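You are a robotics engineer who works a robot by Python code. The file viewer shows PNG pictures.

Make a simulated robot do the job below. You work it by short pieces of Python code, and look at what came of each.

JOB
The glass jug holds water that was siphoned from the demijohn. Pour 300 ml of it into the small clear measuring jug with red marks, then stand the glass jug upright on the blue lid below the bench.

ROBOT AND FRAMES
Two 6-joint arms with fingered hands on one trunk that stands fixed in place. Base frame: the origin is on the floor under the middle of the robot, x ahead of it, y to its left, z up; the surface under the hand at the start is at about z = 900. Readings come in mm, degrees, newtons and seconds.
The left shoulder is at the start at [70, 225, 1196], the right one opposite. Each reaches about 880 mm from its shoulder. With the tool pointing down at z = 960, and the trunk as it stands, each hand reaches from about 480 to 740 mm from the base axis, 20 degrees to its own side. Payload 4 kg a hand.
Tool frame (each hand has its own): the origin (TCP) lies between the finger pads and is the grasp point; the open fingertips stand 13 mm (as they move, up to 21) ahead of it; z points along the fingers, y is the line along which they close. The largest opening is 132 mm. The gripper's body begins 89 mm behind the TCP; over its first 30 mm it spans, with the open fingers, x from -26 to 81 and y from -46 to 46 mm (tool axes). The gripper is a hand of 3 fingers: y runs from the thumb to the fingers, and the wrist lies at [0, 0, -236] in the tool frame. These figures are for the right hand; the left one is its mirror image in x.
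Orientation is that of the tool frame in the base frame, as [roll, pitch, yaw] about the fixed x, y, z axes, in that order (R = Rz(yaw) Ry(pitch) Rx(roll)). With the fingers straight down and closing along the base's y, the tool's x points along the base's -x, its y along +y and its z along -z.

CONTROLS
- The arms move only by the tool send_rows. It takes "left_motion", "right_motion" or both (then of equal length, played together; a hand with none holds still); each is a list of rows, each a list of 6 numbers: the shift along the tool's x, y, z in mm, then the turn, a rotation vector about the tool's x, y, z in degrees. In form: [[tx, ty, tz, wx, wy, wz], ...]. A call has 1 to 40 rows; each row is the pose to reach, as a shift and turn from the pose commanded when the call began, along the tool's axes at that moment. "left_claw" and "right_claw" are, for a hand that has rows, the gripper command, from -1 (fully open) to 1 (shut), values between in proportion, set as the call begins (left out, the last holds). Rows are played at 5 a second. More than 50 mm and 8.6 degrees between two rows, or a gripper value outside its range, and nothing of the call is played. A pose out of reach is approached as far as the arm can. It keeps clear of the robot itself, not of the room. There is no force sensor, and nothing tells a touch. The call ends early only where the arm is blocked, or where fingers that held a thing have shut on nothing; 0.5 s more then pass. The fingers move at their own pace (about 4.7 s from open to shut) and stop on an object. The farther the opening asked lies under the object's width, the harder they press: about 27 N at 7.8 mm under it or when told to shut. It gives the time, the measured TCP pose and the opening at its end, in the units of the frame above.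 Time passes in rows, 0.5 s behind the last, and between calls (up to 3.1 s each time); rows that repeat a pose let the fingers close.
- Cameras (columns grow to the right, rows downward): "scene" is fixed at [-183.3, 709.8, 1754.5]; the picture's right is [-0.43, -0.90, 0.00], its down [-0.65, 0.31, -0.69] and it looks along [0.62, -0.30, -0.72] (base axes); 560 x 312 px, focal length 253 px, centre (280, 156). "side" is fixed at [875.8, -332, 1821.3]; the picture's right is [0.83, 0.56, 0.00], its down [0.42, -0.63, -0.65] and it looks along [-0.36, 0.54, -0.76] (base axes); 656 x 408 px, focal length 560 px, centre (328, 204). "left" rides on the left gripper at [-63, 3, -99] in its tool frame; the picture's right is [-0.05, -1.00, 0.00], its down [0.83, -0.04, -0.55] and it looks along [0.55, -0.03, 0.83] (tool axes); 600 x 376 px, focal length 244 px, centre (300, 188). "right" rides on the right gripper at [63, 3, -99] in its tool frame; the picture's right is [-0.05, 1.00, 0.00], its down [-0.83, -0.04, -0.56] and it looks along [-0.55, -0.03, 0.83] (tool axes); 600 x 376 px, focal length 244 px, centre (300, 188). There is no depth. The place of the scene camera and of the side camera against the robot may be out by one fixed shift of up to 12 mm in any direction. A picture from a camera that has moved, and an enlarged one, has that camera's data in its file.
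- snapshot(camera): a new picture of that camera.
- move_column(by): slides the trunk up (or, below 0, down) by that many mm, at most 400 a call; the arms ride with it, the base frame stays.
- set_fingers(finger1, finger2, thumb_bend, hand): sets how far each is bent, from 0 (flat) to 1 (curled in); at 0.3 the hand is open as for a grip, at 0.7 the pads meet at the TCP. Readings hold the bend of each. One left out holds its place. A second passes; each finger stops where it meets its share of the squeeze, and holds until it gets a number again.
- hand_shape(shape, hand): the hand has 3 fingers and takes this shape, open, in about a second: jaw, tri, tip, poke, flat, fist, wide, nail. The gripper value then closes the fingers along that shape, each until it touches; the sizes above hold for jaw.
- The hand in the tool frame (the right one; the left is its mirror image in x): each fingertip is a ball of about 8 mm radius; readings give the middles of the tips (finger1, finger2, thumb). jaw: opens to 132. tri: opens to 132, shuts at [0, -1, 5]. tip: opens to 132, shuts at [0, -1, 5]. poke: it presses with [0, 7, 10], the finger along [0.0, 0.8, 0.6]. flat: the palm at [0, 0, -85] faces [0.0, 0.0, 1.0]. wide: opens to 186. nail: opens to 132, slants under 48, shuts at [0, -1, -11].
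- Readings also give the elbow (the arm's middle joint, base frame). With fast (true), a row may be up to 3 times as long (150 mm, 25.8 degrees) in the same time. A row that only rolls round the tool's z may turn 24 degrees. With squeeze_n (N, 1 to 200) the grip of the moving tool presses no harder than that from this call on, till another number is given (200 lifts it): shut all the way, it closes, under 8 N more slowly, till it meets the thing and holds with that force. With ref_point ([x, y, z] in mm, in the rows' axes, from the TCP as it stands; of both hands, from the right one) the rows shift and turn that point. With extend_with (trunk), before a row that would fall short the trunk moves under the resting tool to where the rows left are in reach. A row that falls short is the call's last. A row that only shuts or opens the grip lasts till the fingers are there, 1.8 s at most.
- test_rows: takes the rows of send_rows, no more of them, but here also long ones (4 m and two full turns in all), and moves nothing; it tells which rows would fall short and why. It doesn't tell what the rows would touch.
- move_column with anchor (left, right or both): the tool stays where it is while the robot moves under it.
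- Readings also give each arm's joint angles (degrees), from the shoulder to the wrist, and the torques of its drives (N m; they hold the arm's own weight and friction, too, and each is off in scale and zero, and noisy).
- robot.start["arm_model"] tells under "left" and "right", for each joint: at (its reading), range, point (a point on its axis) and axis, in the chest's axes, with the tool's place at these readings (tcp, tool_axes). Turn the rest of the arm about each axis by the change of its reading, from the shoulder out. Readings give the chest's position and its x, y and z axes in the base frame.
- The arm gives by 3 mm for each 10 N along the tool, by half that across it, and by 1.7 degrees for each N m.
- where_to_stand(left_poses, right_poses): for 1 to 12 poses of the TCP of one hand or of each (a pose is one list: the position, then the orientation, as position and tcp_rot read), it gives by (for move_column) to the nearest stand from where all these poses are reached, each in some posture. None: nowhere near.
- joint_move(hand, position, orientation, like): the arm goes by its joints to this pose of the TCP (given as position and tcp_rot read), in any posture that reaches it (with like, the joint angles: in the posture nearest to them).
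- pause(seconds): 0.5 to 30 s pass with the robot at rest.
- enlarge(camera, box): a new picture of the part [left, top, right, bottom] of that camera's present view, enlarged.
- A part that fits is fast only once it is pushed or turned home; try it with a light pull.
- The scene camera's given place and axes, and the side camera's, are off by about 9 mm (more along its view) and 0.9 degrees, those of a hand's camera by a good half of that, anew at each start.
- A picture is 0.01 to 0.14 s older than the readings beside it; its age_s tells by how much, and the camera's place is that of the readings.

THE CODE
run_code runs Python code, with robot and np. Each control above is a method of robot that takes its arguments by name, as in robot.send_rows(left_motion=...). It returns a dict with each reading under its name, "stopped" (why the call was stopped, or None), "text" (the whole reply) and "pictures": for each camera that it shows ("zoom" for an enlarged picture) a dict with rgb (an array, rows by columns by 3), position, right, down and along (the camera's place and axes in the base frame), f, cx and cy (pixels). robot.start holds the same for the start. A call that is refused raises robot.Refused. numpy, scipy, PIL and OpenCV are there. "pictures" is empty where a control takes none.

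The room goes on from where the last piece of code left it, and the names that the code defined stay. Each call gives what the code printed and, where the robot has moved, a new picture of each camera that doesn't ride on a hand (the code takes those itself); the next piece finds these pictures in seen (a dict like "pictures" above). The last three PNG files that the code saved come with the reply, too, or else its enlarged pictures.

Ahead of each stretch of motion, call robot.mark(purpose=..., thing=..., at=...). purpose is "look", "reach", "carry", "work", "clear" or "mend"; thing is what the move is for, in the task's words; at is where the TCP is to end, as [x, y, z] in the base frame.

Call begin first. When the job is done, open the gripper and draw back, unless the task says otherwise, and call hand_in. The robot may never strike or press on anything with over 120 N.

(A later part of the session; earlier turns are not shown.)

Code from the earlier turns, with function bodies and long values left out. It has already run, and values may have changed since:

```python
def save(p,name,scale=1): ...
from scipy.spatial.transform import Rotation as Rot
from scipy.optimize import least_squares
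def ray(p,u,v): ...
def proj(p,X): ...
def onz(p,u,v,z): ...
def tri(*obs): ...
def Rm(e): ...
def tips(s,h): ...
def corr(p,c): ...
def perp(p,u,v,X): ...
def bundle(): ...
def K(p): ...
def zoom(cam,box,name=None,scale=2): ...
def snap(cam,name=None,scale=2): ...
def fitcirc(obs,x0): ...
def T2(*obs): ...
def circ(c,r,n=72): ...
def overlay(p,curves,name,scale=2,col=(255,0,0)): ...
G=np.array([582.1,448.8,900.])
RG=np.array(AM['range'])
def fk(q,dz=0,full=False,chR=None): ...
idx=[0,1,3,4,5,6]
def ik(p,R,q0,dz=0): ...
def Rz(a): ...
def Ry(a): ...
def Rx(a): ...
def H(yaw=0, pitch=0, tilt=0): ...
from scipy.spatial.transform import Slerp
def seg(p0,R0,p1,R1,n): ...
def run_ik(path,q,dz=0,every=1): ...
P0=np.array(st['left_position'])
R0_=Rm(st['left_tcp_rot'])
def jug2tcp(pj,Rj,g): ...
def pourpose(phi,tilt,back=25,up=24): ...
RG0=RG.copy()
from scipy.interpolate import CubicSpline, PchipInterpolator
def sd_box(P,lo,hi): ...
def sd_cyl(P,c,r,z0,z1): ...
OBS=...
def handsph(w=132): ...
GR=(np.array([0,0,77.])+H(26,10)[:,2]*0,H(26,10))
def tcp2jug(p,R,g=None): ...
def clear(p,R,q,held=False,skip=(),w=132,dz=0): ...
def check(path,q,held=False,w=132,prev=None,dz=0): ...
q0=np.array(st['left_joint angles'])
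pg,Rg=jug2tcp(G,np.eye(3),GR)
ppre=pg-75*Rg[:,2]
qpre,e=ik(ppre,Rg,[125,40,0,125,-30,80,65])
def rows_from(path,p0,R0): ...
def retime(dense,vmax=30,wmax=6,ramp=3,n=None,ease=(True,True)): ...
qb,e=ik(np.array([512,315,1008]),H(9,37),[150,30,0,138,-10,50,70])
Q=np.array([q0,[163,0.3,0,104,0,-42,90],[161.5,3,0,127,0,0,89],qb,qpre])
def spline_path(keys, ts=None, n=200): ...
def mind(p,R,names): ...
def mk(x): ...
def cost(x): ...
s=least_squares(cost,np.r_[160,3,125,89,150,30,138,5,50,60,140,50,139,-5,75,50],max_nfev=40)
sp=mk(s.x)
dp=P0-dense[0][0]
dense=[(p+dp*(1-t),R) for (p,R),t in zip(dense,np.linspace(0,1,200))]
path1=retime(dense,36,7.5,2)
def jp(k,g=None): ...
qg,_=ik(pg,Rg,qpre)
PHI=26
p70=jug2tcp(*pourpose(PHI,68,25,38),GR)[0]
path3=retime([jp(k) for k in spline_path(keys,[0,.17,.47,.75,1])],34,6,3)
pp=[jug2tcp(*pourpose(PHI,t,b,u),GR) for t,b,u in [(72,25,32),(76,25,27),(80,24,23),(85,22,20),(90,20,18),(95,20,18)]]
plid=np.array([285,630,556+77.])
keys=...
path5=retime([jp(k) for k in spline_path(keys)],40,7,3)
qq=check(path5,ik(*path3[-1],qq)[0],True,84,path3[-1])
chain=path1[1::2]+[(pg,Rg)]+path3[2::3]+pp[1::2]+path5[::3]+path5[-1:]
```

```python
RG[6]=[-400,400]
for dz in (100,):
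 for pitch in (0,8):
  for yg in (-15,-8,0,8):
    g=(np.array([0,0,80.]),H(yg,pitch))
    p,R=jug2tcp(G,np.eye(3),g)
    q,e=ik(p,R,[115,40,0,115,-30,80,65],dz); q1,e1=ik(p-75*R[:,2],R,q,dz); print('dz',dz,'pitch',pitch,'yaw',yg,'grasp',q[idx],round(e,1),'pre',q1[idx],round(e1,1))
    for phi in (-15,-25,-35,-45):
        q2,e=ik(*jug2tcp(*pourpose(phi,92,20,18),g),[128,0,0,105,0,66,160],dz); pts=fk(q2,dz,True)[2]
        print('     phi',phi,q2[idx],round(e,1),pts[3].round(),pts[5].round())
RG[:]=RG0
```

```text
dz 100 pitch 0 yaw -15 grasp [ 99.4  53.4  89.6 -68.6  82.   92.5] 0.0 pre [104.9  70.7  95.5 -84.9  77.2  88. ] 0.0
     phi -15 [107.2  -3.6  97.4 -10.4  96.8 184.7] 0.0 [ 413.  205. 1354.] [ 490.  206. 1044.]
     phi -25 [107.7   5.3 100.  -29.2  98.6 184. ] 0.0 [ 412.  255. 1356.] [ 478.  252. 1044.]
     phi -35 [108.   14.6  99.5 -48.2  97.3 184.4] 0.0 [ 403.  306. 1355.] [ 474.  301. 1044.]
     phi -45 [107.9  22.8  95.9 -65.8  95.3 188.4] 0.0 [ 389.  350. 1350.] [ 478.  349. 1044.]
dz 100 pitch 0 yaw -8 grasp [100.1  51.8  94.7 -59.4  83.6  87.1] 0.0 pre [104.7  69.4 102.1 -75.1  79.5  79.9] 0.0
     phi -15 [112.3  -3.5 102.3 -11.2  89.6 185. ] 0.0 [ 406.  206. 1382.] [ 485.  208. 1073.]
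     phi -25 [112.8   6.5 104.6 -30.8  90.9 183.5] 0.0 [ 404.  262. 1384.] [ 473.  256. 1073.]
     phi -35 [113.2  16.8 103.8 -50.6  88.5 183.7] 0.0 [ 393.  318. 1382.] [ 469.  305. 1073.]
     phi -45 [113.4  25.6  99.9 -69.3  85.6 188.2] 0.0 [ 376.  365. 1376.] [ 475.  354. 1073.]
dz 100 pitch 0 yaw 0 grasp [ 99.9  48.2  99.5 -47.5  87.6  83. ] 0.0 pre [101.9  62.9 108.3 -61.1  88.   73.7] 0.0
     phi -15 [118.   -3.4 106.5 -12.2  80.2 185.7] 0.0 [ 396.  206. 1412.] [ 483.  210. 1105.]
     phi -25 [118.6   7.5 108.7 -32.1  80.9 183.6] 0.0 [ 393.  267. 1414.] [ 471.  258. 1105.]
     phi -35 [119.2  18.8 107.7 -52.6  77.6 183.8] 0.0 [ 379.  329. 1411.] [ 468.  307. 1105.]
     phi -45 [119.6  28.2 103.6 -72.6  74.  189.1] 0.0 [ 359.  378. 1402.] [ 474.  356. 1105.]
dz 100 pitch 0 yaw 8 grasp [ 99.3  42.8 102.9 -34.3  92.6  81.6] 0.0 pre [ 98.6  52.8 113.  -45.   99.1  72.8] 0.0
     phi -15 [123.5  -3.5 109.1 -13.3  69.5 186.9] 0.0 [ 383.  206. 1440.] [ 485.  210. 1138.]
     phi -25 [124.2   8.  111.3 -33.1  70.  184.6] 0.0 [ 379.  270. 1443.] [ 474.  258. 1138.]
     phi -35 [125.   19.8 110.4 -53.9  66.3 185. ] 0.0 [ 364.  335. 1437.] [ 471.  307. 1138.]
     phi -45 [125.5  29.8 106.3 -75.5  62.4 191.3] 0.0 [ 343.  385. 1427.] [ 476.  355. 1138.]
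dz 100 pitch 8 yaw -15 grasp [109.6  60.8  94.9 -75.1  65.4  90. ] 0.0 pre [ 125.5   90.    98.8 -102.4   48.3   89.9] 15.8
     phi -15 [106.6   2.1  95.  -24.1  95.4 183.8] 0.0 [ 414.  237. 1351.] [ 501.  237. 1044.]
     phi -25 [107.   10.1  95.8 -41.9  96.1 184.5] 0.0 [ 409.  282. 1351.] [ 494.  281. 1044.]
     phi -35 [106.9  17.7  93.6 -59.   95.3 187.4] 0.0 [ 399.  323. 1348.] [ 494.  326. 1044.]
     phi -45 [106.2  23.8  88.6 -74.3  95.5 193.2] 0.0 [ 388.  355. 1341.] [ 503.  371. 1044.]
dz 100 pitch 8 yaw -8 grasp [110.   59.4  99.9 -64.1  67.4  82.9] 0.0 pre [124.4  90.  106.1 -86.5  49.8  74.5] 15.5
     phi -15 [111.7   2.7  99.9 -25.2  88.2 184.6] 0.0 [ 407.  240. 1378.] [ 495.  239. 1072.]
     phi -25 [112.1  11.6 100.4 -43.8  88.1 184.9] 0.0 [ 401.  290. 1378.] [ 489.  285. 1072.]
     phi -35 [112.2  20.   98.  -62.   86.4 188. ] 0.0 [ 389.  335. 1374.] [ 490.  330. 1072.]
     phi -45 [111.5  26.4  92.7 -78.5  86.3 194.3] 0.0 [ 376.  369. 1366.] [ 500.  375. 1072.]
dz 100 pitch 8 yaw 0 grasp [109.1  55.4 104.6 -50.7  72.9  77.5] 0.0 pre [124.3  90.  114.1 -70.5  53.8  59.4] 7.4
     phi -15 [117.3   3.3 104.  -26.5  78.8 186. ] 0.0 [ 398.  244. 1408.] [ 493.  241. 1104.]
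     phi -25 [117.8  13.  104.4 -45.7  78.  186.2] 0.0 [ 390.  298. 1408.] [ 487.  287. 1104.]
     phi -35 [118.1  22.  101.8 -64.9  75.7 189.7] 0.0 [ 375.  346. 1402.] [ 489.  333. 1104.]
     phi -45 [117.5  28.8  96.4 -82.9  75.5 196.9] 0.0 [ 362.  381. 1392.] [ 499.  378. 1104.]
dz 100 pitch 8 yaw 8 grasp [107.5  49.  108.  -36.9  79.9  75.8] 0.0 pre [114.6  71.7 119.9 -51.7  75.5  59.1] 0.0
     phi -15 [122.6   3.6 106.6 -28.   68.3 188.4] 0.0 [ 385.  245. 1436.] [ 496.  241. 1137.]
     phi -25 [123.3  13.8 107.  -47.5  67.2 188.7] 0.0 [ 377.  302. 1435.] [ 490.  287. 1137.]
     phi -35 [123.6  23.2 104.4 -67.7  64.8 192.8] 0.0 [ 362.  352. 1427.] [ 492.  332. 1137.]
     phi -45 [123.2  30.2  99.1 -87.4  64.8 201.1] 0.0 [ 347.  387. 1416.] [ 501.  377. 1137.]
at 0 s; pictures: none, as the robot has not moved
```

```python
FL=Rz(180)
for dz in (0,70):
 for pitch in (14,18):
  for yg in ((22,26,30) if dz==0 else (10,14,18)):
    g=(np.array([0,0,69.]),H(yg,pitch)@FL)
    p,R=jug2tcp(G,np.eye(3),g)
    q,e=ik(p,R,[115,40,0,115,-30,80,-110],dz); q1,e1=ik(p-75*(Rz(yg)@[1,0,0]),R,q,dz); print('dz',dz,'pitch',pitch,'yaw',yg,'grasp',q[idx],round(e,1),'pre',q1[idx],round(e1,1))
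    for phi in (0,-15,-30):
      for t in (30,92):
        q2,e=ik(*jug2tcp(*pourpose(phi,t,20,18 if t>50 else 120),g),[128,0,0,105,0,66,t-90],dz); pts=fk(q2,dz,True)[2]
        print('     phi',phi,t,q2[idx],round(e,1),pts[3].round(),pts[5].round())
    q2,e=ik(np.array([285,630,625.]),H(75,pitch)@FL,[50,23,0,68,50,78,-70],dz); print('     lid',q2[idx],round(e,1))
zh1=zoom('scene',[245,122,275,150],'a.png'); zh2=zoom('side',[395,125,445,190],'b.png')
cv=[np.array([[582+a,448.7-r,900+h] for a in (-9,9) for r in np.linspace(50,62,8)]) for h in (100,110)]
overlay(zh1,cv,'a.png'); overlay(zh2,cv,'b.png')
zh3=zoom('side',[340,35,425,110]); 
cv=[np.array([[x,y,z] for x in (-81,) for y in (-15,21) for z in np.linspace(-119,-89,7)])@R0_.T+P0,np.array([[-63,3,-99.]])@R0_.T+P0]
overlay(zh3,cv,'c.png')
```

```text
] [ 504.  173. 1154.]
     phi -15 92 [145.5   5.5 106.6 -56.8  35.2  39.7] 0.0 [ 307.  256. 1437.] [ 525.  250. 1204.]
     phi -30 30 [143.1   4.4 116.7 -21.6  40.1 -53.9] 0.0 [ 317.  250. 1428.] [ 480.  241. 1154.]
     phi -30 92 [146.6  18.8 106.  -88.6  38.9  49. ] 0.0 [ 293.  329. 1428.] [ 520.  310. 1204.]
     lid [ 52.6  23.5  70.   48.4  74.5 -67.7] 0.0
dz 0 pitch 14 yaw 30 grasp [ 128.7   40.7  124.6    1.7   79.8 -114. ] 0.0 pre [ 127.2   41.   137.5    0.8   93.8 -113.2] 0.0
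     phi 0 30 [136.6 -22.6  95.3  60.4  25.9 -86. ] 0.0 [ 325.  101. 1385.] [ 553.  101. 1161.]
     phi 0 92 [143.7  -6.1  99.4 -37.7  23.5  43.3] 0.0 [ 314.  191. 1430.] [ 553.  193. 1218.]
     phi -15 30 [141.8 -15.6 109.2  14.3  30.9 -55.8] 0.0 [ 316.  138. 1415.] [ 508.  159. 1161.]
     phi -15 92 [146.4   4.9 104.7 -65.   31.1  49.4] 0.0 [ 303.  253. 1440.] [ 532.  249. 1218.]
     phi -30 30 [144.2   0.4 116.8 -15.4  37.5 -53.7] 0.0 [ 313.  227. 1433.] [ 480.  227. 1161.]
     phi -30 92 [147.5  17.5 104.4 -95.4  36.7  57.9] 0.0 [ 291.  322. 1433.] [ 526.  307. 1218.]
     lid [ 52.6  23.5  70.   48.4  74.5 -67.7] 0.0
dz 0 pitch 18 yaw 22 grasp [ 137.4   59.   125.5   -9.4   66.5 -131.2] 0.0 pre [ 145.2   90.   138.4  -16.5   71.6 -161.2] 6.5
     phi 0 30 [137.6 -17.6  99.8  31.4  26.6 -65.6] 0.0 [ 329.  128. 1396.] [ 543.  135. 1160.]
     phi 0 92 [141.1  -3.4 102.3 -30.9  36.1  31.1] 0.0 [ 326.  206. 1421.] [ 543.  208. 1187.]
     phi -15 30 [141.3  -7.3 110.3  -5.1  34.2 -49.8] 0.0 [ 323.  184. 1420.] [ 508.  195. 1160.]
     phi -15 92 [143.1   8.7 105.9 -59.   41.1  36.7] 0.0 [ 315.  274. 1426.] [ 527.  265. 1187.]
     phi -30 30 [143.3   9.5 114.5 -34.   36.2 -49.4] 0.0 [ 314.  278. 1426.] [ 489.  261. 1160.]
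     phi -30 92 [143.7  21.2 103.9 -90.2  44.8  46.8] 0.0 [ 302.  342. 1414.] [ 525.  325. 1187.]
     lid [ 55.8  25.5  74.4  44.4  72.3 -66.6] 0.0
dz 0 pitch 18 yaw 26 grasp [ 134.5   50.4  125.6   -3.    71.3 -124. ] 0.0 pre [ 136.4   63.7  138.9   -9.2   82.4 -135.6] 0.0
     phi 0 30 [137.8 -19.3  97.6  44.1  23.2 -74.9] 0.0 [ 326.  119. 1394.] [ 550.  123. 1167.]
     phi 0 92 [142.1  -3.2 100.7 -37.3  30.8  38.4] 0.0 [ 321.  207. 1425.] [ 549.  209. 1202.]
     phi -15 30 [142.1 -10.4 109.4   1.4  30.1 -50.9] 0.0 [ 318.  167. 1421.] [ 511.  181. 1167.]
     phi -15 92 [144.2   8.2 104.4 -65.3  36.9  44.7] 0.0 [ 311.  271. 1431.] [ 533.  264. 1202.]
     phi -30 30 [144.3   5.9 115.  -27.7  34.  -49.8] 0.0 [ 312.  258. 1432.] [ 488.  247. 1167.]
     phi -30 92 [144.8  20.1 102.7 -95.7  42.3  54.4] 0.0 [ 299.  336. 1420.] [ 531.  322. 1202.]
     lid [ 55.8  25.5  74.4  44.4  72.3 -66.6] 0.0
dz 0 pitch 18 yaw 30 grasp [ 132.4   42.8  125.3    3.9   74.3 -117.8] 0.0 pre [ 131.7   44.8  138.5    2.2   88.1 -118. ] 0.0
     phi 0 30 [137.8 -20.7  95.1  60.   21.  -87.8] 0.0 [ 324.  111. 1392.] [ 557.  111. 1174.]
     phi 0 92 [142.8  -3.   98.7 -46.3  26.   48.2] 0.0 [ 319.  208. 1428.] [ 557.  209. 1216.]
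     phi -15 30 [142.8 -13.3 108.2   8.8  25.8 -53.4] 0.0 [ 314.  151. 1421.] [ 515.  167. 1174.]
     phi -15 92 [145.    7.6 102.6 -73.2  33.5  54.4] 0.0 [ 308.  268. 1434.] [ 540.  263. 1216.]
     phi -30 30 [145.3   2.1 115.1 -21.6  31.5 -49.9] 0.0 [ 308.  237. 1437.] [ 489.  233. 1174.]
     phi -30 92 [ 145.6   18.8  101.1 -101.8   40.7   62.8] 0.0 [ 297.  329. 1425.] [ 538.  319. 1216.]
     lid [ 55.8  25.5  74.4  44.4  72.3 -66.6] 0.0
dz 70 pitch 14 yaw 10 grasp [ 119.    56.8  114.2  -34.2   67.7 -114.1] 0.0 pre [ 129.3   90.   124.7  -46.1   57.6 -140.7] 6.0
     phi 0 30 [123.4 -11.6 100.2  11.6  50.7 -57.1] 0.0 [ 378.  160. 1407.] [ 526.  166. 1124.]
     phi 0 92 [126.5  -6.9 102.3 -11.   59.   12.7] 0.0 [ 374.  186. 1424.] [ 526.  191. 1144.]
     phi -15 30 [125.3   0.8 107.4 -16.   56.7 -54.7] 0.0 [ 379.  229. 1420.] [ 499.  229. 1124.]
     phi -15 92 [128.1   6.2 107.2 -38.   62.8  13.4] 0.0 [ 370.  260. 1432.] [ 505.  253. 1144.]
     phi -30 30 [126.3  16.4 108.2 -45.4  55.1 -54.3] 0.0 [ 365.  316. 1417.] [ 489.  296. 1124.]
     phi -30 92 [128.9  20.6 105.8 -67.8  61.   17.9] 0.0 [ 352.  339. 1425.] [ 502.  318. 1144.]
     lid [ 34.1  18.2  39.   60.2  64.7 -78.2] 0.0
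dz 70 pitch 14 yaw 14 grasp [ 117.4   51.8  115.3  -27.1   72.6 -112.5] 0.0 pre [ 122.    73.9  126.9  -38.5   72.4 -130.9] 0.0
     phi 0 30 [124.4 -14.1  99.5  18.3  46.8 -58.7] 0.0 [ 373.  146. 1410.] [ 529.  152. 1132.]
     phi 0 92 [128.6  -6.8 102.5 -12.6  53.4  15. ] 0.0 [ 368.  187. 1434.] [ 529.  191. 1159.]
     phi -15 30 [126.6  -2.4 108.1 -10.   54.  -54.5] 0.0 [ 375.  212. 1426.] [ 498.  215. 1132.]
     phi -15 92 [130.3   6.2 107.4 -39.7  57.3  16.2] 0.0 [ 363.  260. 1443.] [ 509.  253. 1159.]
     phi -30 30 [127.8  13.9 110.1 -39.   53.6 -55.6] 0.0 [ 364.  302. 1426.] [ 485.  283. 1132.]
     phi -30 92 [131.2  20.5 106.1 -69.8  56.   21.3] 0.0 [ 346.  338. 1435.] [ 505.  317. 1159.]
     lid [ 34.1  18.2  39.   60.2  64.7 -78.2] 0.0
dz 70 pitch 14 yaw 18 grasp [ 116.1   46.7  116.1  -19.8   76.8 -110.2] 0.0 pre [ 116.4   59.1  127.9  -28.4   84.7 -121.3] 0.0
     phi 0 30 [125.3 -16.4  98.4  25.4  42.9 -61.4] 0.0 [ 368.  134. 1412.] [ 533.  139. 1139.]
     phi 0 92 [130.5  -6.7 102.2 -14.8  47.6  17.8] 0.0 [ 362.  188. 1443.] [ 533.  192. 1175.]
     phi -15 30 [127.8  -5.6 108.3  -3.9  50.9 -54.5] 0.0 [ 371.  194. 1431.] [ 499.  201. 1139.]
     phi -15 92 [132.4   6.  107.2 -41.9  51.9  19.7] 0.0 [ 356.  259. 1452.] [ 513.  252. 1175.]
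     phi -30 30 [129.2  10.9 111.7 -32.4  52.  -56.5] 0.0 [ 363.  286. 1435.] [ 482.  269. 1139.]
     phi -30 92 [133.3  20.  106.1 -72.4  51.2  25.5] 0.0 [ 340.  336. 1444.] [ 509.  315. 1175.]
     lid [ 34.1  18.2  39.   60.2  64.7 -78.2] 0.0
dz 70 pitch 18 yaw 10 grasp [ 123.6   60.2  115.6  -32.    60.5 -118.9] 0.0 pre [ 131.6   90.   125.7  -39.4   55.4 -145.4] 13.4
     phi 0 30 [125.1 -10.  100.4   7.2  45.9 -55.4] 0.0 [ 375.  169. 1416.] [ 530.  174. 1137.]
     phi 0 92 [125.8  -3.7 101.3 -18.3  59.4  14.3] 0.0 [ 377.  205. 1422.] [ 530.  207. 1142.]
     phi -15 30 [127.    2.3 106.9 -20.6  51.2 -52.7] 0.0 [ 374.  238. 1428.] [ 505.  236. 1137.]
     phi -15 92 [127.3   8.9 104.9 -45.3  62.3  16. ] 0.0 [ 370.  275. 1427.] [ 514.  267. 1142.]
     phi -30 30 [128.   17.3 107.2 -50.3  49.6 -50.6] 0.0 [ 360.  321. 1424.] [ 497.  302. 1137.]
     phi -30 92 [127.7  21.6 102.4 -74.4  61.7  22.5] 0.0 [ 354.  344. 1418.] [ 513.  330. 1142.]
     lid [ 39.1  19.6  47.4  55.5  62.8 -74.2] 0.0
dz 70 pitch 18 yaw 14 grasp [ 121.7   54.8  116.6  -25.2   66.  -116.7] 0.0 pre [ 132.7   90.   128.3  -34.7   59.  -148.2] 2.2
     phi 0 30 [126.1 -12.4  99.7  13.8  42.  -57. ] 0.0 [ 371.  156. 1419.] [ 533.  161. 1145.]
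     phi 0 92 [127.9  -3.6 101.5 -20.1  54.   17. ] 0.0 [ 371.  205. 1432.] [ 533.  207. 1158.]
     phi -15 30 [128.3  -0.7 107.5 -14.6  48.6 -52.6] 0.0 [ 371.  221. 1434.] [ 505.  222. 1145.]
     phi -15 92 [129.4   8.9 105.1 -47.2  57.1  19.3] 0.0 [ 364.  275. 1437.] [ 517.  267. 1158.]
     phi -30 30 [129.5  14.8 109.  -43.8  47.8 -52.1] 0.0 [ 358.  308. 1433.] [ 493.  288. 1145.]
     phi -30 92 [129.9  21.5 102.7 -76.8  57.1  26.4] 0.0 [ 348.  344. 1428.] [ 516.  329. 1158.]
     lid [ 39.1  19.6  47.4  55.5  62.8 -74.2] 0.0
dz 70 pitch 18 yaw 18 grasp [ 120.    49.3  117.3  -18.3   70.6 -113.9] 0.0 pre [ 122.3   65.9  129.5  -27.    76.5 -128.6] 0.0
     phi 0 30 [126.9 -14.7  98.6  21.1  38.1 -59.7] 0.0 [ 366.  143. 1421.] [ 538.  148. 1152.]
     phi 0 92 [129.8  -3.4 101.3 -22.5  48.5  20.3] 0.0 [ 365.  206. 1441.] [ 538.  208. 1173.]
     phi -15 30 [129.4  -3.8 107.8  -8.7  45.5 -52.6] 0.0 [ 366.  204. 1439.] [ 506.  208. 1152.]
     phi -15 92 [131.4   8.7 104.9 -49.7  52.   23.2] 0.0 [ 358.  274. 1446.] [ 521.  266. 1173.]
     phi -30 30 [130.8  12.  110.6 -37.3  46.1 -53.2] 0.0 [ 357.  292. 1442.] [ 491.  275. 1152.]
     phi -30 92 [131.9  21.1 102.7 -79.7  52.8  30.9] 0.0 [ 343.  342. 1437.] [ 521.  327. 1173.]
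     lid [ 39.1  19.6  47.4  55.5  62.8 -74.2] 0.0
at 0 s; pictures: a.png, b.png, c.png
```

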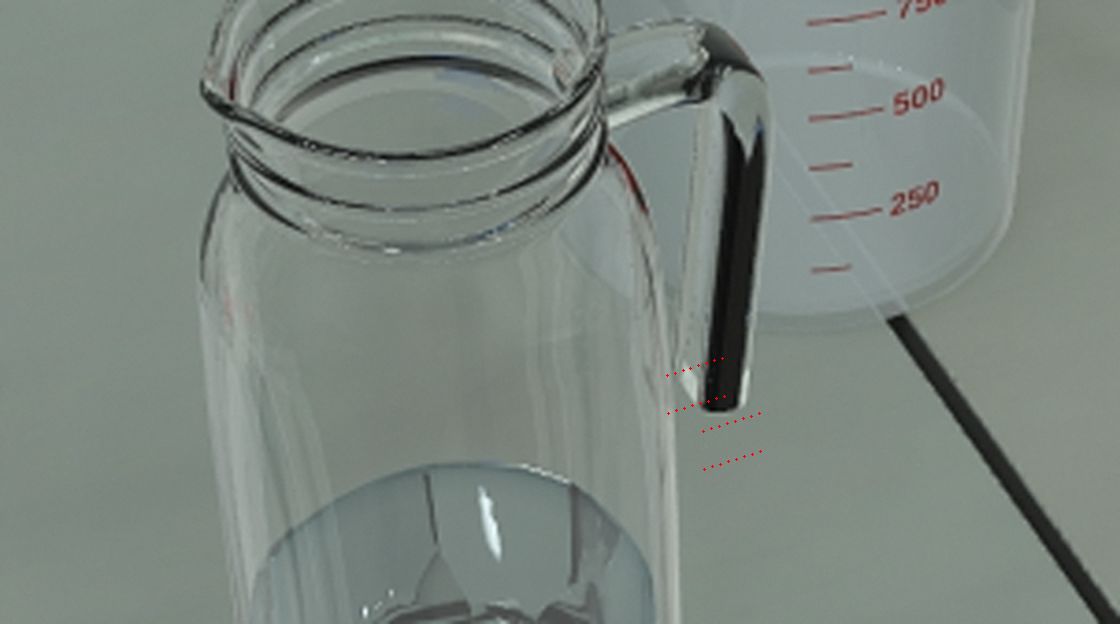

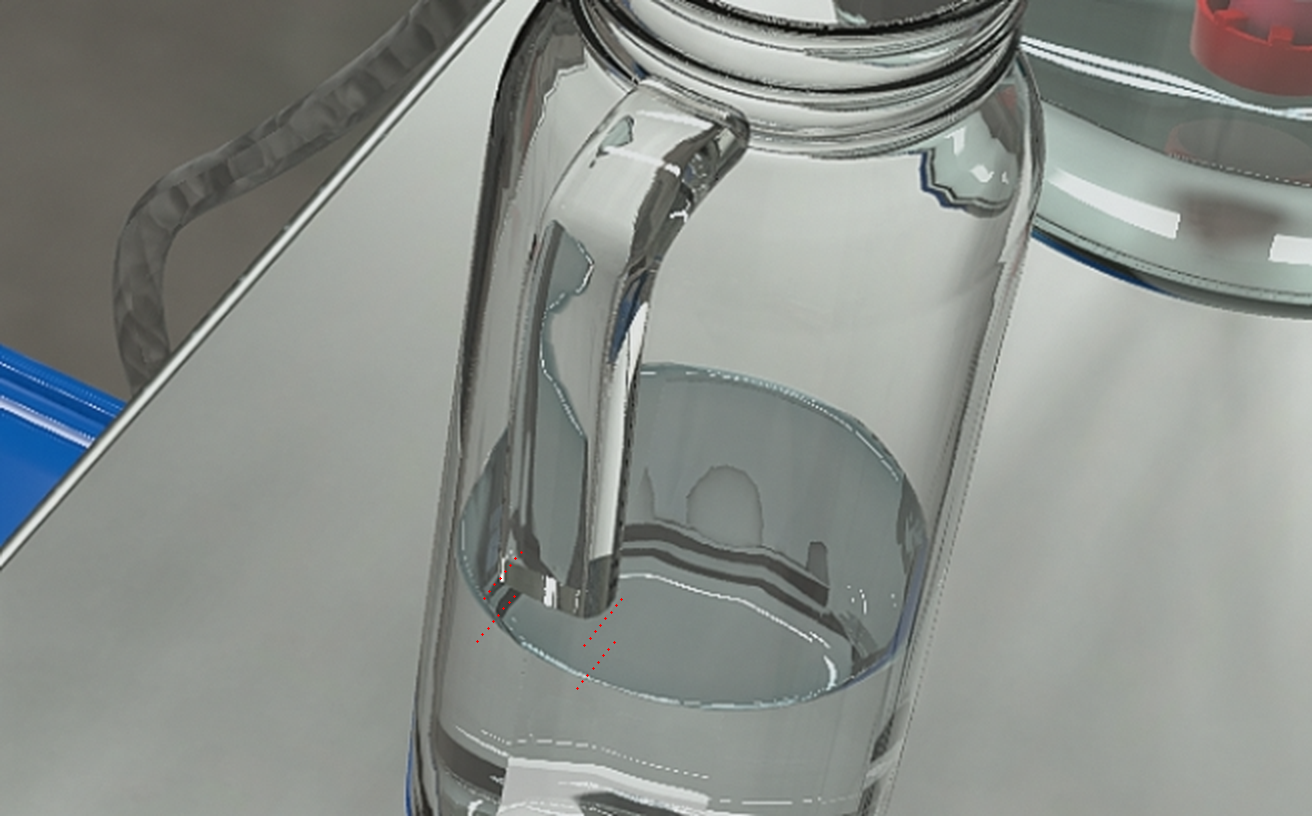

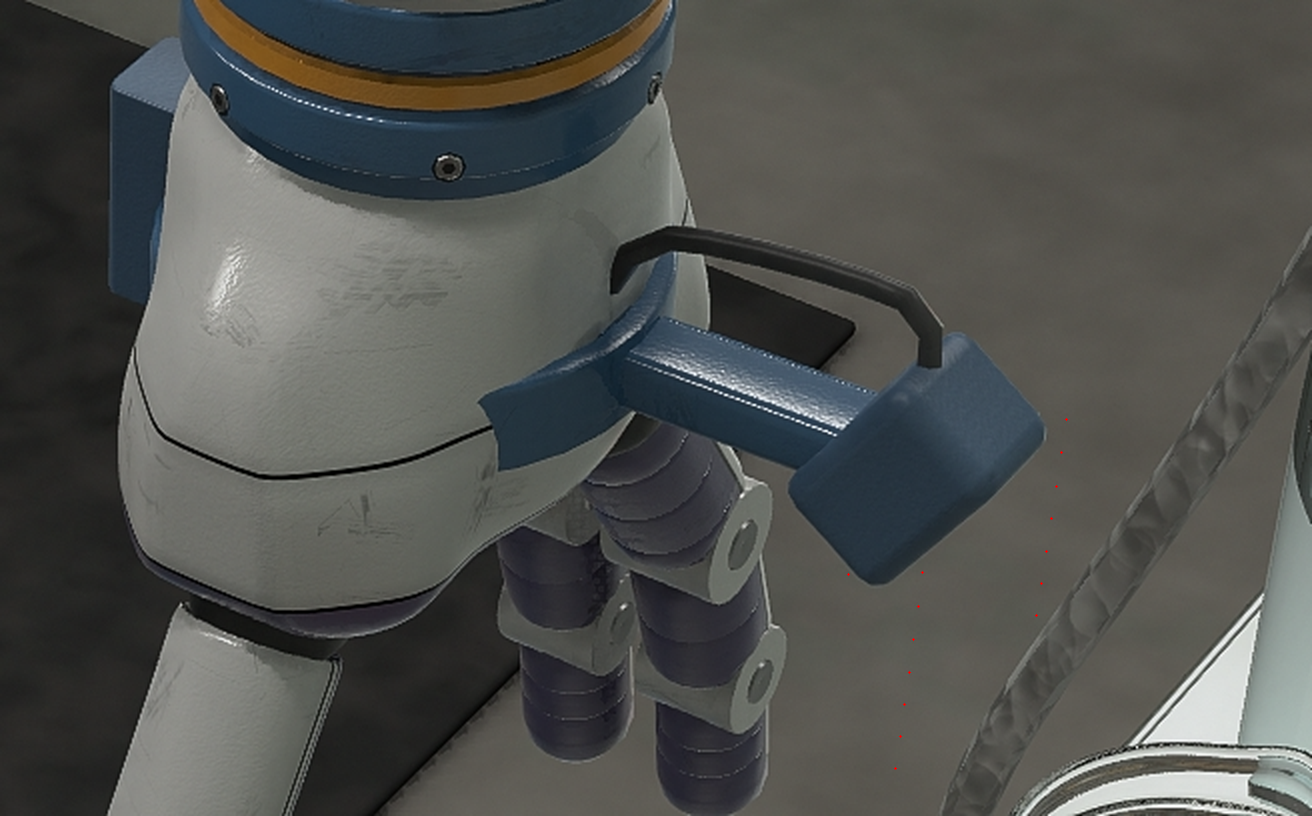

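```python
GR=(np.array([0,0,70.])+Rz(26)@[3,0,0],H(26,15)@FL); PHI=-30
pg,Rg=jug2tcp(G,np.eye(3),GR)
ppre=pg-78*(Rz(26)@[1,0,0])+[0,0,8]
qpre,e=ik(ppre,Rg,[125,40,0,125,-30,80,-125]); print(qpre,e)
OBS['glass']=lambda P:np.minimum(sd_cyl(P,G[:2],42,900,1118),sd_box(P,[572,385,1011],[592,420,1105]))
def cost(x):
    qs=mk(x)(np.linspace(0,1,25)); F=[fk(q) for q in qs]
    P=np.array([f[0] for f in F]); W=np.array([np.degrees(Rot.from_matrix(b[1]@a[1].T).as_rotvec()) for a,b in zip(F[:-1],F[1:])])
    D=np.array([mind(p,R,['glass','bench','scale']) for p,R in F])
    return np.r_[np.diff(P,axis=0).ravel()/20,np.diff(P,2,axis=0).ravel()/4,W.ravel()/5,np.diff(W,axis=0).ravel()/1,np.maximum(0,np.array([32,30,50])-D).ravel(),np.maximum(0,qs[:,3]-140)*3,np.maximum(0,qs[:,0]-165)*3,np.maximum(0,-qs[:,1])*3,np.diff(qs,axis=0).ravel()/10,x[1]/2]
s=least_squares(cost,np.r_[160,1,125,-10,146,8,138,5,50,-55,134,30,139,-5,80,-95],max_nfev=40); print(s.x)
sp=mk(s.x)
dense=[fk(sp(t)) for t in np.linspace(0,1,200)]
dp=P0-dense[0][0]; dense=[(p+dp*(1-t),R) for (p,R),t in zip(dense,np.linspace(0,1,200))]
path1=retime(dense,70,8.5,2)
check(path1,q0,prev=(P0,R0_))
qg=check(seg(ppre,Rg,pg,Rg,4),qpre)
p70=jug2tcp(*pourpose(PHI,68,25,38),GR)[0]; print(p70)
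keys=[[*pg,0,0],[582,435,1015,-1,0],[595,300,1040,-16,6],[635,190,1050,-30,30],[*p70,PHI,68]]
path3=retime([jp(k) for k in spline_path(keys,[0,.1,.42,.72,1])],32,6,3)
qq=check(path3,qg,True,84,(pg,Rg))
pp=[jug2tcp(*pourpose(PHI,t,b,u),GR) for t,b,u in [(72,25,32),(76,25,27),(80,24,23),(85,22,20),(90,20,18),(95,20,18)]]
check(pp,qq,True,84)
plid=np.array([285,630,556+70.])
keys=[[*p70,PHI,68],[630,195,1048,-26,28],[562,345,1025,2,2],[480,432,1018,32,0],[372,470,1008,58,0],[325,515,880,61,0],[290,598,725,55,0],[*plid,52,0]]
path5=retime([jp(k) for k in spline_path(keys)],42,7.5,3)
check(path5,qq,True,84,path3[-1])
chain=path1[2::3]+[path1[-1],(pg,Rg)]+path3[2::3]+pp[1::2]+path5[2::3]+path5[-1:]
print(len(chain)); 
try: print(robot.test_rows(left_motion=rows_from(chain,P0,R0_))['text'])
except Exception as ex: print(ex)
```

```text
23. 139.  13.  51. -67.] e0 dq14 step 24 7.8 | bench 31 glass 69 meas 83
18 [545. 330. 981.] [145.  31. 140.  12.  59. -80.] e0 dq13 step 24 7.8 | bench 30 glass 49 meas 90
19 [538. 350. 976.] [143.  39. 140.   8.  66. -93.] e0 dq12 step 23 7.8 | bench 32 glass 37 meas 99
20 [533. 369. 973.] [ 141.   46.  140.    4.   71. -104.] e0 dq11 step 19 8.0 | glass 32 bench 37 meas 107
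21 [528. 385. 973.] [ 139.   52.  140.   -1.   77. -115.] e0 dq11 step 17 8.0 | glass 33 bench 45 meas 115
22 [522. 400. 975.] [ 137.   58.  140.   -6.   81. -125.] e0 dq10 step 17 8.1 | glass 39 bench 43 meas 124
23 [517. 412. 977.] [ 136.   62.  139.  -10.   84. -132.] e0 dq7 step 13 6.0 | glass 35 bench 42 demi 118
24 [515. 416. 978.] [ 135.   63.  139.  -12.   85. -134.] e0 dq2 step 5 2.0 | glass 34 bench 42 demi 115
0 [532. 424. 976.] [ 135.   59.  136.  -10.   83. -130.] e0 dq4  | glass 25 bench 29 demi 101
1 [550. 433. 974.] [ 134.   55.  132.   -8.   80. -127.] e0 dq4 step 20 0.0 | bench 21 glass 22 demi 87
2 [567. 442. 972.] [ 133.   51.  128.   -6.   78. -123.] e0 dq4 step 20 0.0 | glass 16 bench 17 demi 74
3 [585. 450. 970.] [ 132.   48.  125.   -5.   75. -121.] e0 dq4 step 20 0.0 | glass 8 bench 15 demi 62
[ 665.9  145.8 1061.2]
0 [584. 449. 975.] [ 133.   49.  125.   -5.   75. -122.] e0 dq1 step 5 0.0 | bench 5 demi 83 meas 105
1 [583. 446. 990.] [ 137.   52.  127.   -4.   74. -126.] e0 dq4 step 15 0.2 | bench 20 demi 87 meas 104
2 [ 582.  437. 1013.] [ 142.   54.  130.   -2.   72. -131.] e0 dq6 step 25 0.7 | bench 43 demi 96 meas 100
3 [ 583.  411. 1025.] [ 143.   49.  132.   -1.   73. -128.] e0 dq5 step 28 2.4 | bench 55 meas 88 demi 120
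4 [ 585.  385. 1030.] [ 143.   43.  134.    0.   72. -123.] e0 dq6 step 27 3.0 | bench 59 meas 78 demi 145
5 [ 587.  360. 1034.] [ 143.   37.  135.    1.   72. -117.] e0 dq6 step 26 3.1 | bench 62 meas 73 scale 158
6 [ 590.  334. 1036.] [ 143.   30.  136.    1.   70. -111.] e0 dq6 step 26 3.2 | bench 64 meas 65 scale 134
7 [ 594.  309. 1039.] [ 143.   24.  137.    0.   69. -105.] e0 dq6 step 25 3.3 | meas 59 bench 66 scale 112
8 [ 598.  286. 1042.] [144.  19. 137.  -0.  66. -99.] e0 dq6 step 24 3.6 | meas 54 bench 68 scale 93
9 [ 603.  265. 1043.] [145.  16. 136.  -3.  63. -93.] e0 dq6 step 22 4.1 | meas 52 bench 68 scale 80
10 [ 610.  246. 1045.] [146.  13. 135.  -6.  59. -87.] e0 dq6 step 20 4.4 | meas 50 bench 68 scale 71
11 [ 617.  229. 1046.] [146.  11. 133.  -9.  55. -81.] e0 dq6 step 19 4.6 | meas 50 scale 66 bench 69
12 [ 624.  213. 1047.] [147.  10. 131. -13.  51. -74.] e0 dq7 step 18 4.8 | meas 50 scale 61 bench 69
13 [ 631.  198. 1049.] [147.   8. 129. -17.  47. -65.] e0 dq8 step 16 4.9 | meas 50 scale 57 bench 70
14 [ 637.  186. 1051.] [148.   7. 127. -21.  44. -56.] e0 dq9 step 14 5.2 | meas 49 scale 54 bench 72
15 [ 643.  176. 1052.] [148.   6. 125. -26.  41. -47.] e0 dq9 step 12 5.4 | meas 48 scale 55 bench 74
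16 [ 648.  168. 1054.] [148.   6. 123. -31.  38. -37.] e0 dq10 step 10 5.5 | meas 46 scale 58 bench 78
17 [ 652.  161. 1056.] [147.   6. 120. -37.  36. -27.] e0 dq10 step 9 5.6 | meas 42 scale 61 bench 81
18 [ 656.  155. 1057.] [147.   7. 118. -44.  35. -17.] e0 dq10 step 7 5.6 | meas 36 scale 66 bench 86
19 [ 660.  150. 1059.] [146.   8. 116. -51.  35.  -7.] e0 dq10 step 6 5.7 | meas 29 scale 71 bench 91
20 [ 663.  147. 1060.] [146.   9. 114. -57.  35.   2.] e0 dq9 step 4 4.8 | meas 24 scale 75 bench 95
21 [ 665.  146. 1061.] [145.  10. 113. -60.  35.   7.] e0 dq5 step 2 2.9 | meas 20 scale 78 bench 98
22 [ 666.  146. 1061.] [145.  10. 113. -61.  35.   8.] e0 dq2 step 1 1.0 | meas 19 scale 79 bench 99
0 [ 665.  145. 1066.] [145.  11. 112. -66.  35.  15.] e0 dq7  | meas 15 scale 87 bench 107
1 [ 665.  145. 1071.] [145.  13. 111. -71.  36.  22.] e0 dq7 step 6 4.0 | meas 13 scale 96 bench 116
2 [ 666.  146. 1078.] [145.  14. 109. -76.  36.  29.] e0 dq7 step 7 4.0 | meas 12 scale 103 bench 123
3 [ 668.  149. 1088.] [145.  16. 107. -82.  38.  38.] e0 dq9 step 11 5.0 | meas 12 scale 112 bench 132
4 [ 670.  153. 1099.] [146.  18. 105. -88.  39.  47.] e0 dq9 step 12 5.0 | meas 14 scale 123 bench 143
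5 [ 672.  156. 1112.] [146.  20. 103. -93.  41.  56.] e0 dq8 step 13 5.0 | meas 16 scale 136 bench 156
0 [ 665.  146. 1061.] [145.  10. 113. -60.  35.   6.] e0 dq2 step 1 1.2 | meas 21 scale 78 bench 98
1 [ 664.  147. 1060.] [146.   8. 114. -55.  35.   0.] e0 dq6 step 2 3.6 | meas 26 scale 74 bench 94
2 [ 660.  150. 1059.] [147.   7. 117. -47.  35. -10.] e0 dq11 step 5 6.0 | meas 33 scale 69 bench 89
3 [ 655.  156. 1057.] [147.   5. 120. -38.  36. -23.] e0 dq13 step 9 7.1 | meas 42 scale 63 bench 83
4 [ 649.  165. 1055.] [148.   4. 123. -29.  39. -36.] e0 dq12 step 11 7.0 | meas 47 scale 58 bench 78
5 [ 641.  177. 1052.] [148.   3. 126. -21.  42. -47.] e0 dq12 step 14 6.8 | meas 49 scale 54 bench 74
6 [ 633.  191. 1049.] [148.   2. 129. -14.  47. -58.] e0 dq10 step 16 6.7 | meas 51 scale 54 bench 70
7 [ 623.  208. 1045.] [147.   3. 131.  -8.  52. -67.] e0 dq9 step 20 6.4 | meas 52 scale 58 bench 67
8 [ 614.  228. 1042.] [146.   3. 134.  -2.  57. -74.] e0 dq7 step 23 6.0 | meas 51 scale 63 bench 64
9 [ 605.  250. 1038.] [144.   4. 135.   3.  62. -80.] e0 dq6 step 24 5.9 | meas 53 bench 62 scale 68
10 [ 596.  273. 1035.] [143.   5. 136.   8.  67. -85.] e0 dq5 step 25 5.8 | meas 57 bench 59 scale 78
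11 [ 587.  297. 1031.] [141.   6. 137.  13.  71. -89.] e0 dq5 step 25 5.7 | bench 57 meas 65 scale 96
12 [ 576.  320. 1028.] [139.   7. 138.  18.  75. -92.] e0 dq5 step 26 5.6 | bench 56 meas 76 scale 117
13 [ 564.  343. 1025.] [138.   8. 138.  23.  77. -93.] e0 dq5 step 26 5.6 | bench 54 meas 88 scale 131
14 [ 549.  363. 1023.] [138.   8. 138.  28.  79. -93.] e0 dq5 step 25 5.7 | bench 53 meas 100 scale 142
15 [ 534.  383. 1022.] [137.   8. 138.  34.  80. -93.] e0 dq6 step 24 5.8 | bench 52 meas 116 scale 152
16 [ 519.  400. 1021.] [137.   8. 138.  40.  81. -92.] e0 dq6 step 24 5.9 | bench 51 meas 134 hose 149
17 [ 502.  416. 1020.] [136.   8. 138.  46.  81. -91.] e0 dq6 step 23 6.0 | bench 50 hose 137 demi 144
18 [ 484.  430. 1018.] [136.   7. 138.  52.  81. -91.] e0 dq6 step 23 6.0 | bench 48 hose 127 demi 137
19 [ 463.  440. 1017.] [135.   6. 137.  58.  80. -89.] e0 dq6 step 23 6.0 | bench 47 hose 125 demi 136
20 [ 442.  447. 1015.] [135.   5. 137.  65.  79. -88.] e0 dq7 step 23 6.0 | bench 45 hose 126 demi 139
21 [ 419.  453. 1014.] [135.   4. 137.  71.  79. -87.] e0 dq6 step 24 5.9 | bench 44 hose 129 demi 146
22 [ 394.  461. 1012.] [134.   5. 138.  76.  80. -86.] e0 dq5 step 26 5.6 | bench 48 hose 132 demi 154
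23 [ 366.  474. 1004.] [133.  12. 139.  75.  85. -84.] e0 dq7 step 32 4.1 | bench 61 hose 132 demi 158
24 [349. 487. 971.] [126.  18. 137.  71.  89. -80.] e0 dq7 step 40 1.4 | bench 65 hose 128 demi 158
25 [338. 498. 933.] [118.  21. 134.  68.  90. -76.] e0 dq8 step 41 0.7 | bench 59 hose 121 demi 157
26 [329. 509. 895.] [110.  23. 129.  65.  91. -73.] e0 dq8 step 41 0.3 | bench 63 hose 114 demi 155
27 [319. 525. 859.] [103.  25. 124.  61.  91. -71.] e0 dq7 step 41 0.2 | bench 72 hose 102 demi 156
28 [310. 544. 825.] [ 96.  28. 119.  56.  91. -70.] e0 dq7 step 40 1.1 | bench 82 hose 87 demi 162
29 [301. 563. 791.] [ 89.  30. 113.  51.  89. -69.] e0 dq7 step 40 1.5 | hose 73 bench 91 lid 161
30 [294. 583. 757.] [ 82.  30. 106.  48.  87. -68.] e0 dq7 step 40 1.7 | hose 62 bench 84 lid 127
31 [290. 599. 721.] [ 75.  29.  98.  47.  84. -67.] e0 dq8 step 40 1.5 | hose 53 bench 68 lid 91
32 [287. 614. 684.] [ 67.  27.  88.  48.  79. -67.] e0 dq10 step 40 1.2 | hose 46 lid 54 bench 60
33 [286. 624. 652.] [ 60.  25.  79.  49.  76. -68.] e0 dq9 step 34 1.0 | lid 22 hose 42 bench 65
34 [285. 629. 633.] [ 56.  24.  73.  50.  73. -68.] e0 dq6 step 20 0.5 | lid 3 hose 40 bench 72
35 [285. 630. 626.] [ 54.  24.  71.  51.  72. -69.] e0 dq2 step 7 0.2 | lid -4 hose 41 bench 75
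33
every row is in reach
left fingertips at the last pose, as now bent (base frame): [[356.0, 617.0, 612.0], [358.0, 623.0, 636.0], [211.0, 650.0, 624.0]]
at 0 s; pictures: scene, side
```

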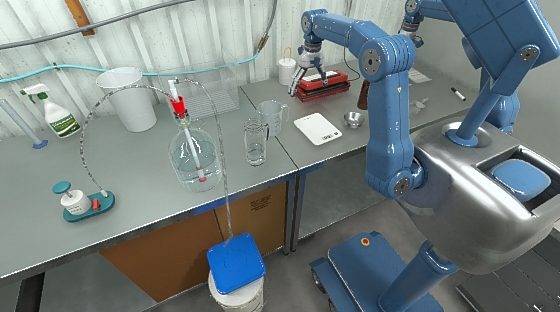

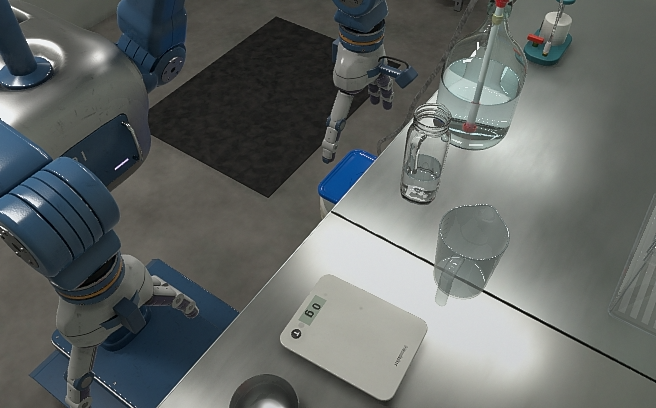

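```python
check(path1[:19],q0,prev=(P0,R0_))
rows=rows_from(path1,P0,R0_); print(np.array(rows)[-8:], np.linalg.norm(np.array(rows)[:,3:],axis=1))
print(robot.test_rows(left_motion=rows)['text'])
```

```text
0 [ 552.  226. 1235.] [162.  -0.  79.  -0. -81.  88.] e0 dq2 step 6 2.0 | glass 143 meas 214 hose 269
1 [ 558.  230. 1219.] [162.  -0.  83.  -1. -75.  84.] e0 dq6 step 17 5.9 | glass 129 meas 196 hose 265
2 [ 566.  234. 1200.] [163.  -0.  88.  -2. -67.  77.] e0 dq8 step 21 7.9 | glass 111 meas 174 scale 261
3 [ 572.  237. 1181.] [164.  -0.  93.  -4. -60.  71.] e0 dq8 step 20 8.0 | glass 99 meas 154 scale 239
4 [ 576.  239. 1164.] [165.  -0.  97.  -4. -52.  64.] e0 dq8 step 18 8.0 | glass 90 meas 137 scale 218
5 [ 580.  239. 1147.] [165.  -0. 102.  -5. -45.  58.] e0 dq7 step 17 8.0 | glass 87 meas 122 scale 197
6 [ 582.  238. 1131.] [165.  -0. 106.  -5. -37.  51.] e0 dq7 step 16 8.1 | glass 89 meas 109 scale 178
7 [ 583.  236. 1116.] [165.  -0. 110.  -5. -30.  43.] e0 dq7 step 16 8.1 | glass 96 meas 98 scale 159
8 [ 583.  232. 1101.] [165.   0. 114.  -5. -22.  36.] e0 dq8 step 16 8.1 | meas 88 glass 104 scale 140
9 [ 582.  229. 1085.] [164.   0. 118.  -3. -14.  27.] e0 dq8 step 16 8.1 | meas 80 glass 112 scale 122
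10 [ 580.  226. 1070.] [163.   0. 122.  -1.  -6.  18.] e0 dq10 step 16 8.1 | meas 74 scale 105 bench 118
11 [ 577.  225. 1055.] [162.   0. 126.  -1.   2.  10.] e0 dq8 step 16 8.1 | meas 71 scale 91 bench 98
12 [ 574.  229. 1039.] [160.   1. 129.   4.  10.  -3.] e0 dq13 step 16 8.1 | meas 70 bench 79 scale 83
13 [ 570.  237. 1025.] [157.   2. 132.   8.  19. -15.] e0 dq12 step 17 8.0 | bench 62 meas 71 scale 86
14 [ 566.  249. 1013.] [155.   5. 134.  11.  27. -27.] e0 dq12 step 18 8.0 | bench 50 meas 72 scale 100
15 [ 562.  266. 1003.] [152.   9. 136.  13.  35. -40.] e0 dq13 step 20 8.0 | bench 41 meas 74 glass 115
16 [557. 285. 995.] [150.  15. 138.  14.  43. -54.] e0 dq13 step 22 7.9 | bench 35 meas 78 glass 93
17 [551. 307. 987.] [147.  23. 139.  13.  51. -67.] e0 dq14 step 24 7.8 | bench 31 glass 69 meas 83
18 [545. 330. 981.] [145.  31. 140.  12.  59. -80.] e0 dq13 step 24 7.8 | bench 30 glass 49 meas 90
[[ -3.6  82.3 252.7 -61.9 -19.2 109.6]
 [  2.9 104.6 259.3 -68.  -14.1 113.3]
 [  9.5 125.5 264.4 -73.9  -8.1 116.7]
 [ 15.1 143.7 267.  -79.8  -1.7 119.8]
 [ 20.1 160.  267.1 -85.7   5.4 122.4]
 [ 25.6 175.4 265.2 -91.4  13.2 124.1]
 [ 31.  187.  263.  -95.3  19.8 124.9]
 [ 33.1 190.9 262.2 -96.4  22.1 125. ]] [  2.    7.9  15.8  23.7  31.7  39.7  47.8  55.9  63.9  72.   79.9  87.7
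  95.2 102.2 108.9 115.3 121.5 127.3 132.9 138.3 143.9 149.5 154.7 158.3
 159.4]
every row is in reach
left fingertips at the last pose, as now bent (base frame): [[546.0, 351.0, 965.0], [551.0, 354.0, 988.0], [482.0, 486.0, 977.0]]
at 0 s; pictures: scene, side
```

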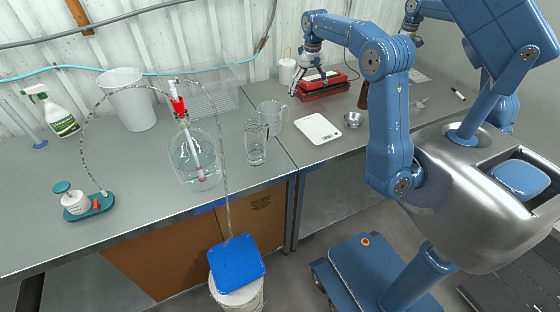

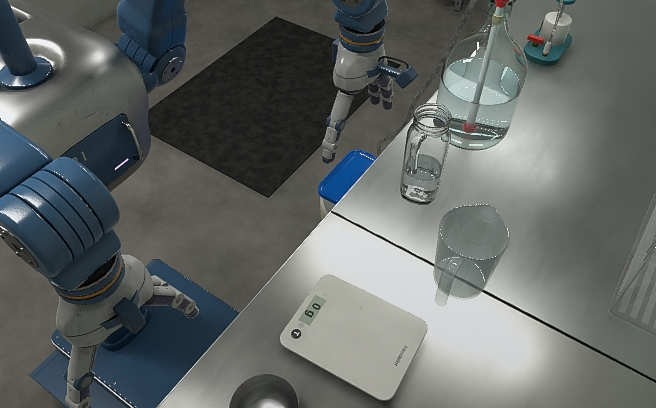

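```python
CMD=[P0.copy(),Rm([180,0,180])]
LAST=None
def go(path,claw=None,**kw):
    global LAST
    rows=rows_from(path,*CMD)
    if claw is not None: kw['left_claw']=claw
    r=robot.send_rows(left_motion=rows,**kw); LAST=r
    CMD[0],CMD[1]=path[-1][0].copy(),path[-1][1].copy()
    print('t',r['time_s'],'stopped',r['stopped'],'pos',r['left_position'],'err',np.array(r['left_position'])-CMD[0],np.degrees(Rot.from_matrix(Rm(r['left_tcp_rot'])@CMD[1].T).as_rotvec()).round(2).tolist(),'w',r['left_gripper_width'],'q',r['left_joint angles'])
    return r
path1=retime(dense,70,7.2,2); print(len(path1),np.linalg.norm(np.diff(np.array(rows_from(path1,*CMD))[:,3:],axis=0),axis=1).max())
robot.mark(purpose='reach',thing='glass jug',at=[float(v) for v in pg])
r=go(path1,-1); print(r['text'])
L1=snap('left')
cv=[circ(G+[0,0,h],r_) for h,r_ in [(0,38),(77.4,42),(170,42)]]
overlay(L1,cv,'a.png')
s1=zoom('scene',[215,105,345,185]); d1=zoom('side',[310,95,500,225])
overlay(s1,[tips(r,'left')],'b.png'); overlay(d1,[tips(r,'left')],'c.png')
```

```text
29 8.45167828467549
t 6.9 stopped None pos [511.4, 416.3, 977.6] err [-3.3  0.4 -0.4] [-0.02, 0.1, 0.6] w 132.1 q [134.3, 60.6, 0.0, 139.2, -10.4, 86.7, -132.1]
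time_s: 6.9
left_position: [511.4, 416.3, 977.6]
left_tcp_rot: [-179.9, -74.9, 26.5]
left_gripper_width: 132.1
left_shape: jaw
left_bend: [0.3, 0.3, 0.3]
left_fingertips: [[-12.2, 74.0, 5.4], [12.7, 73.7, 5.1], [0.0, -74.3, 3.9]]
left_joint angles: [134.3, 60.6, 0.0, 139.2, -10.4, 86.7, -132.1]
left_joint torques: [11.73, -4.17, -0.4, 0.29, -0.54, 0.8, 0.05]
left_elbow: [204.2, 505.5, 1282.8]
right_position: [546.9, -225.0, 1240.8]
right_tcp_rot: [179.9, -0.1, 180.0]
right_gripper_width: 131.9
right_shape: jaw
right_bend: [0.3, 0.3, 0.3]
right_fingertips: [[11.5, 74.2, 4.9], [-12.7, 74.2, 5.0], [0.4, -75.3, 4.2]]
right_joint angles: [161.5, 0.0, 0.0, 77.9, 0.0, -82.7, -90.0]
right_joint torques: [13.77, -0.55, 1.02, -6.64, -0.26, 0.16, 0.14]
right_elbow: [200.1, -224.9, 1494.5]
left joints allow a turn about the tool's z of: [40.0, -290.0]
trunk travel left (down, up): [-729.0, 111.0]
chest position: [22.6, 0.5, 1194.9]
chest axes: [[0.9998, -0.0001, -0.0187], [0.0, 1.0, -0.0003], [0.0187, 0.0003, 0.9998]]
at 7 s; pictures: scene, side, a.png, b.png, c.png
```

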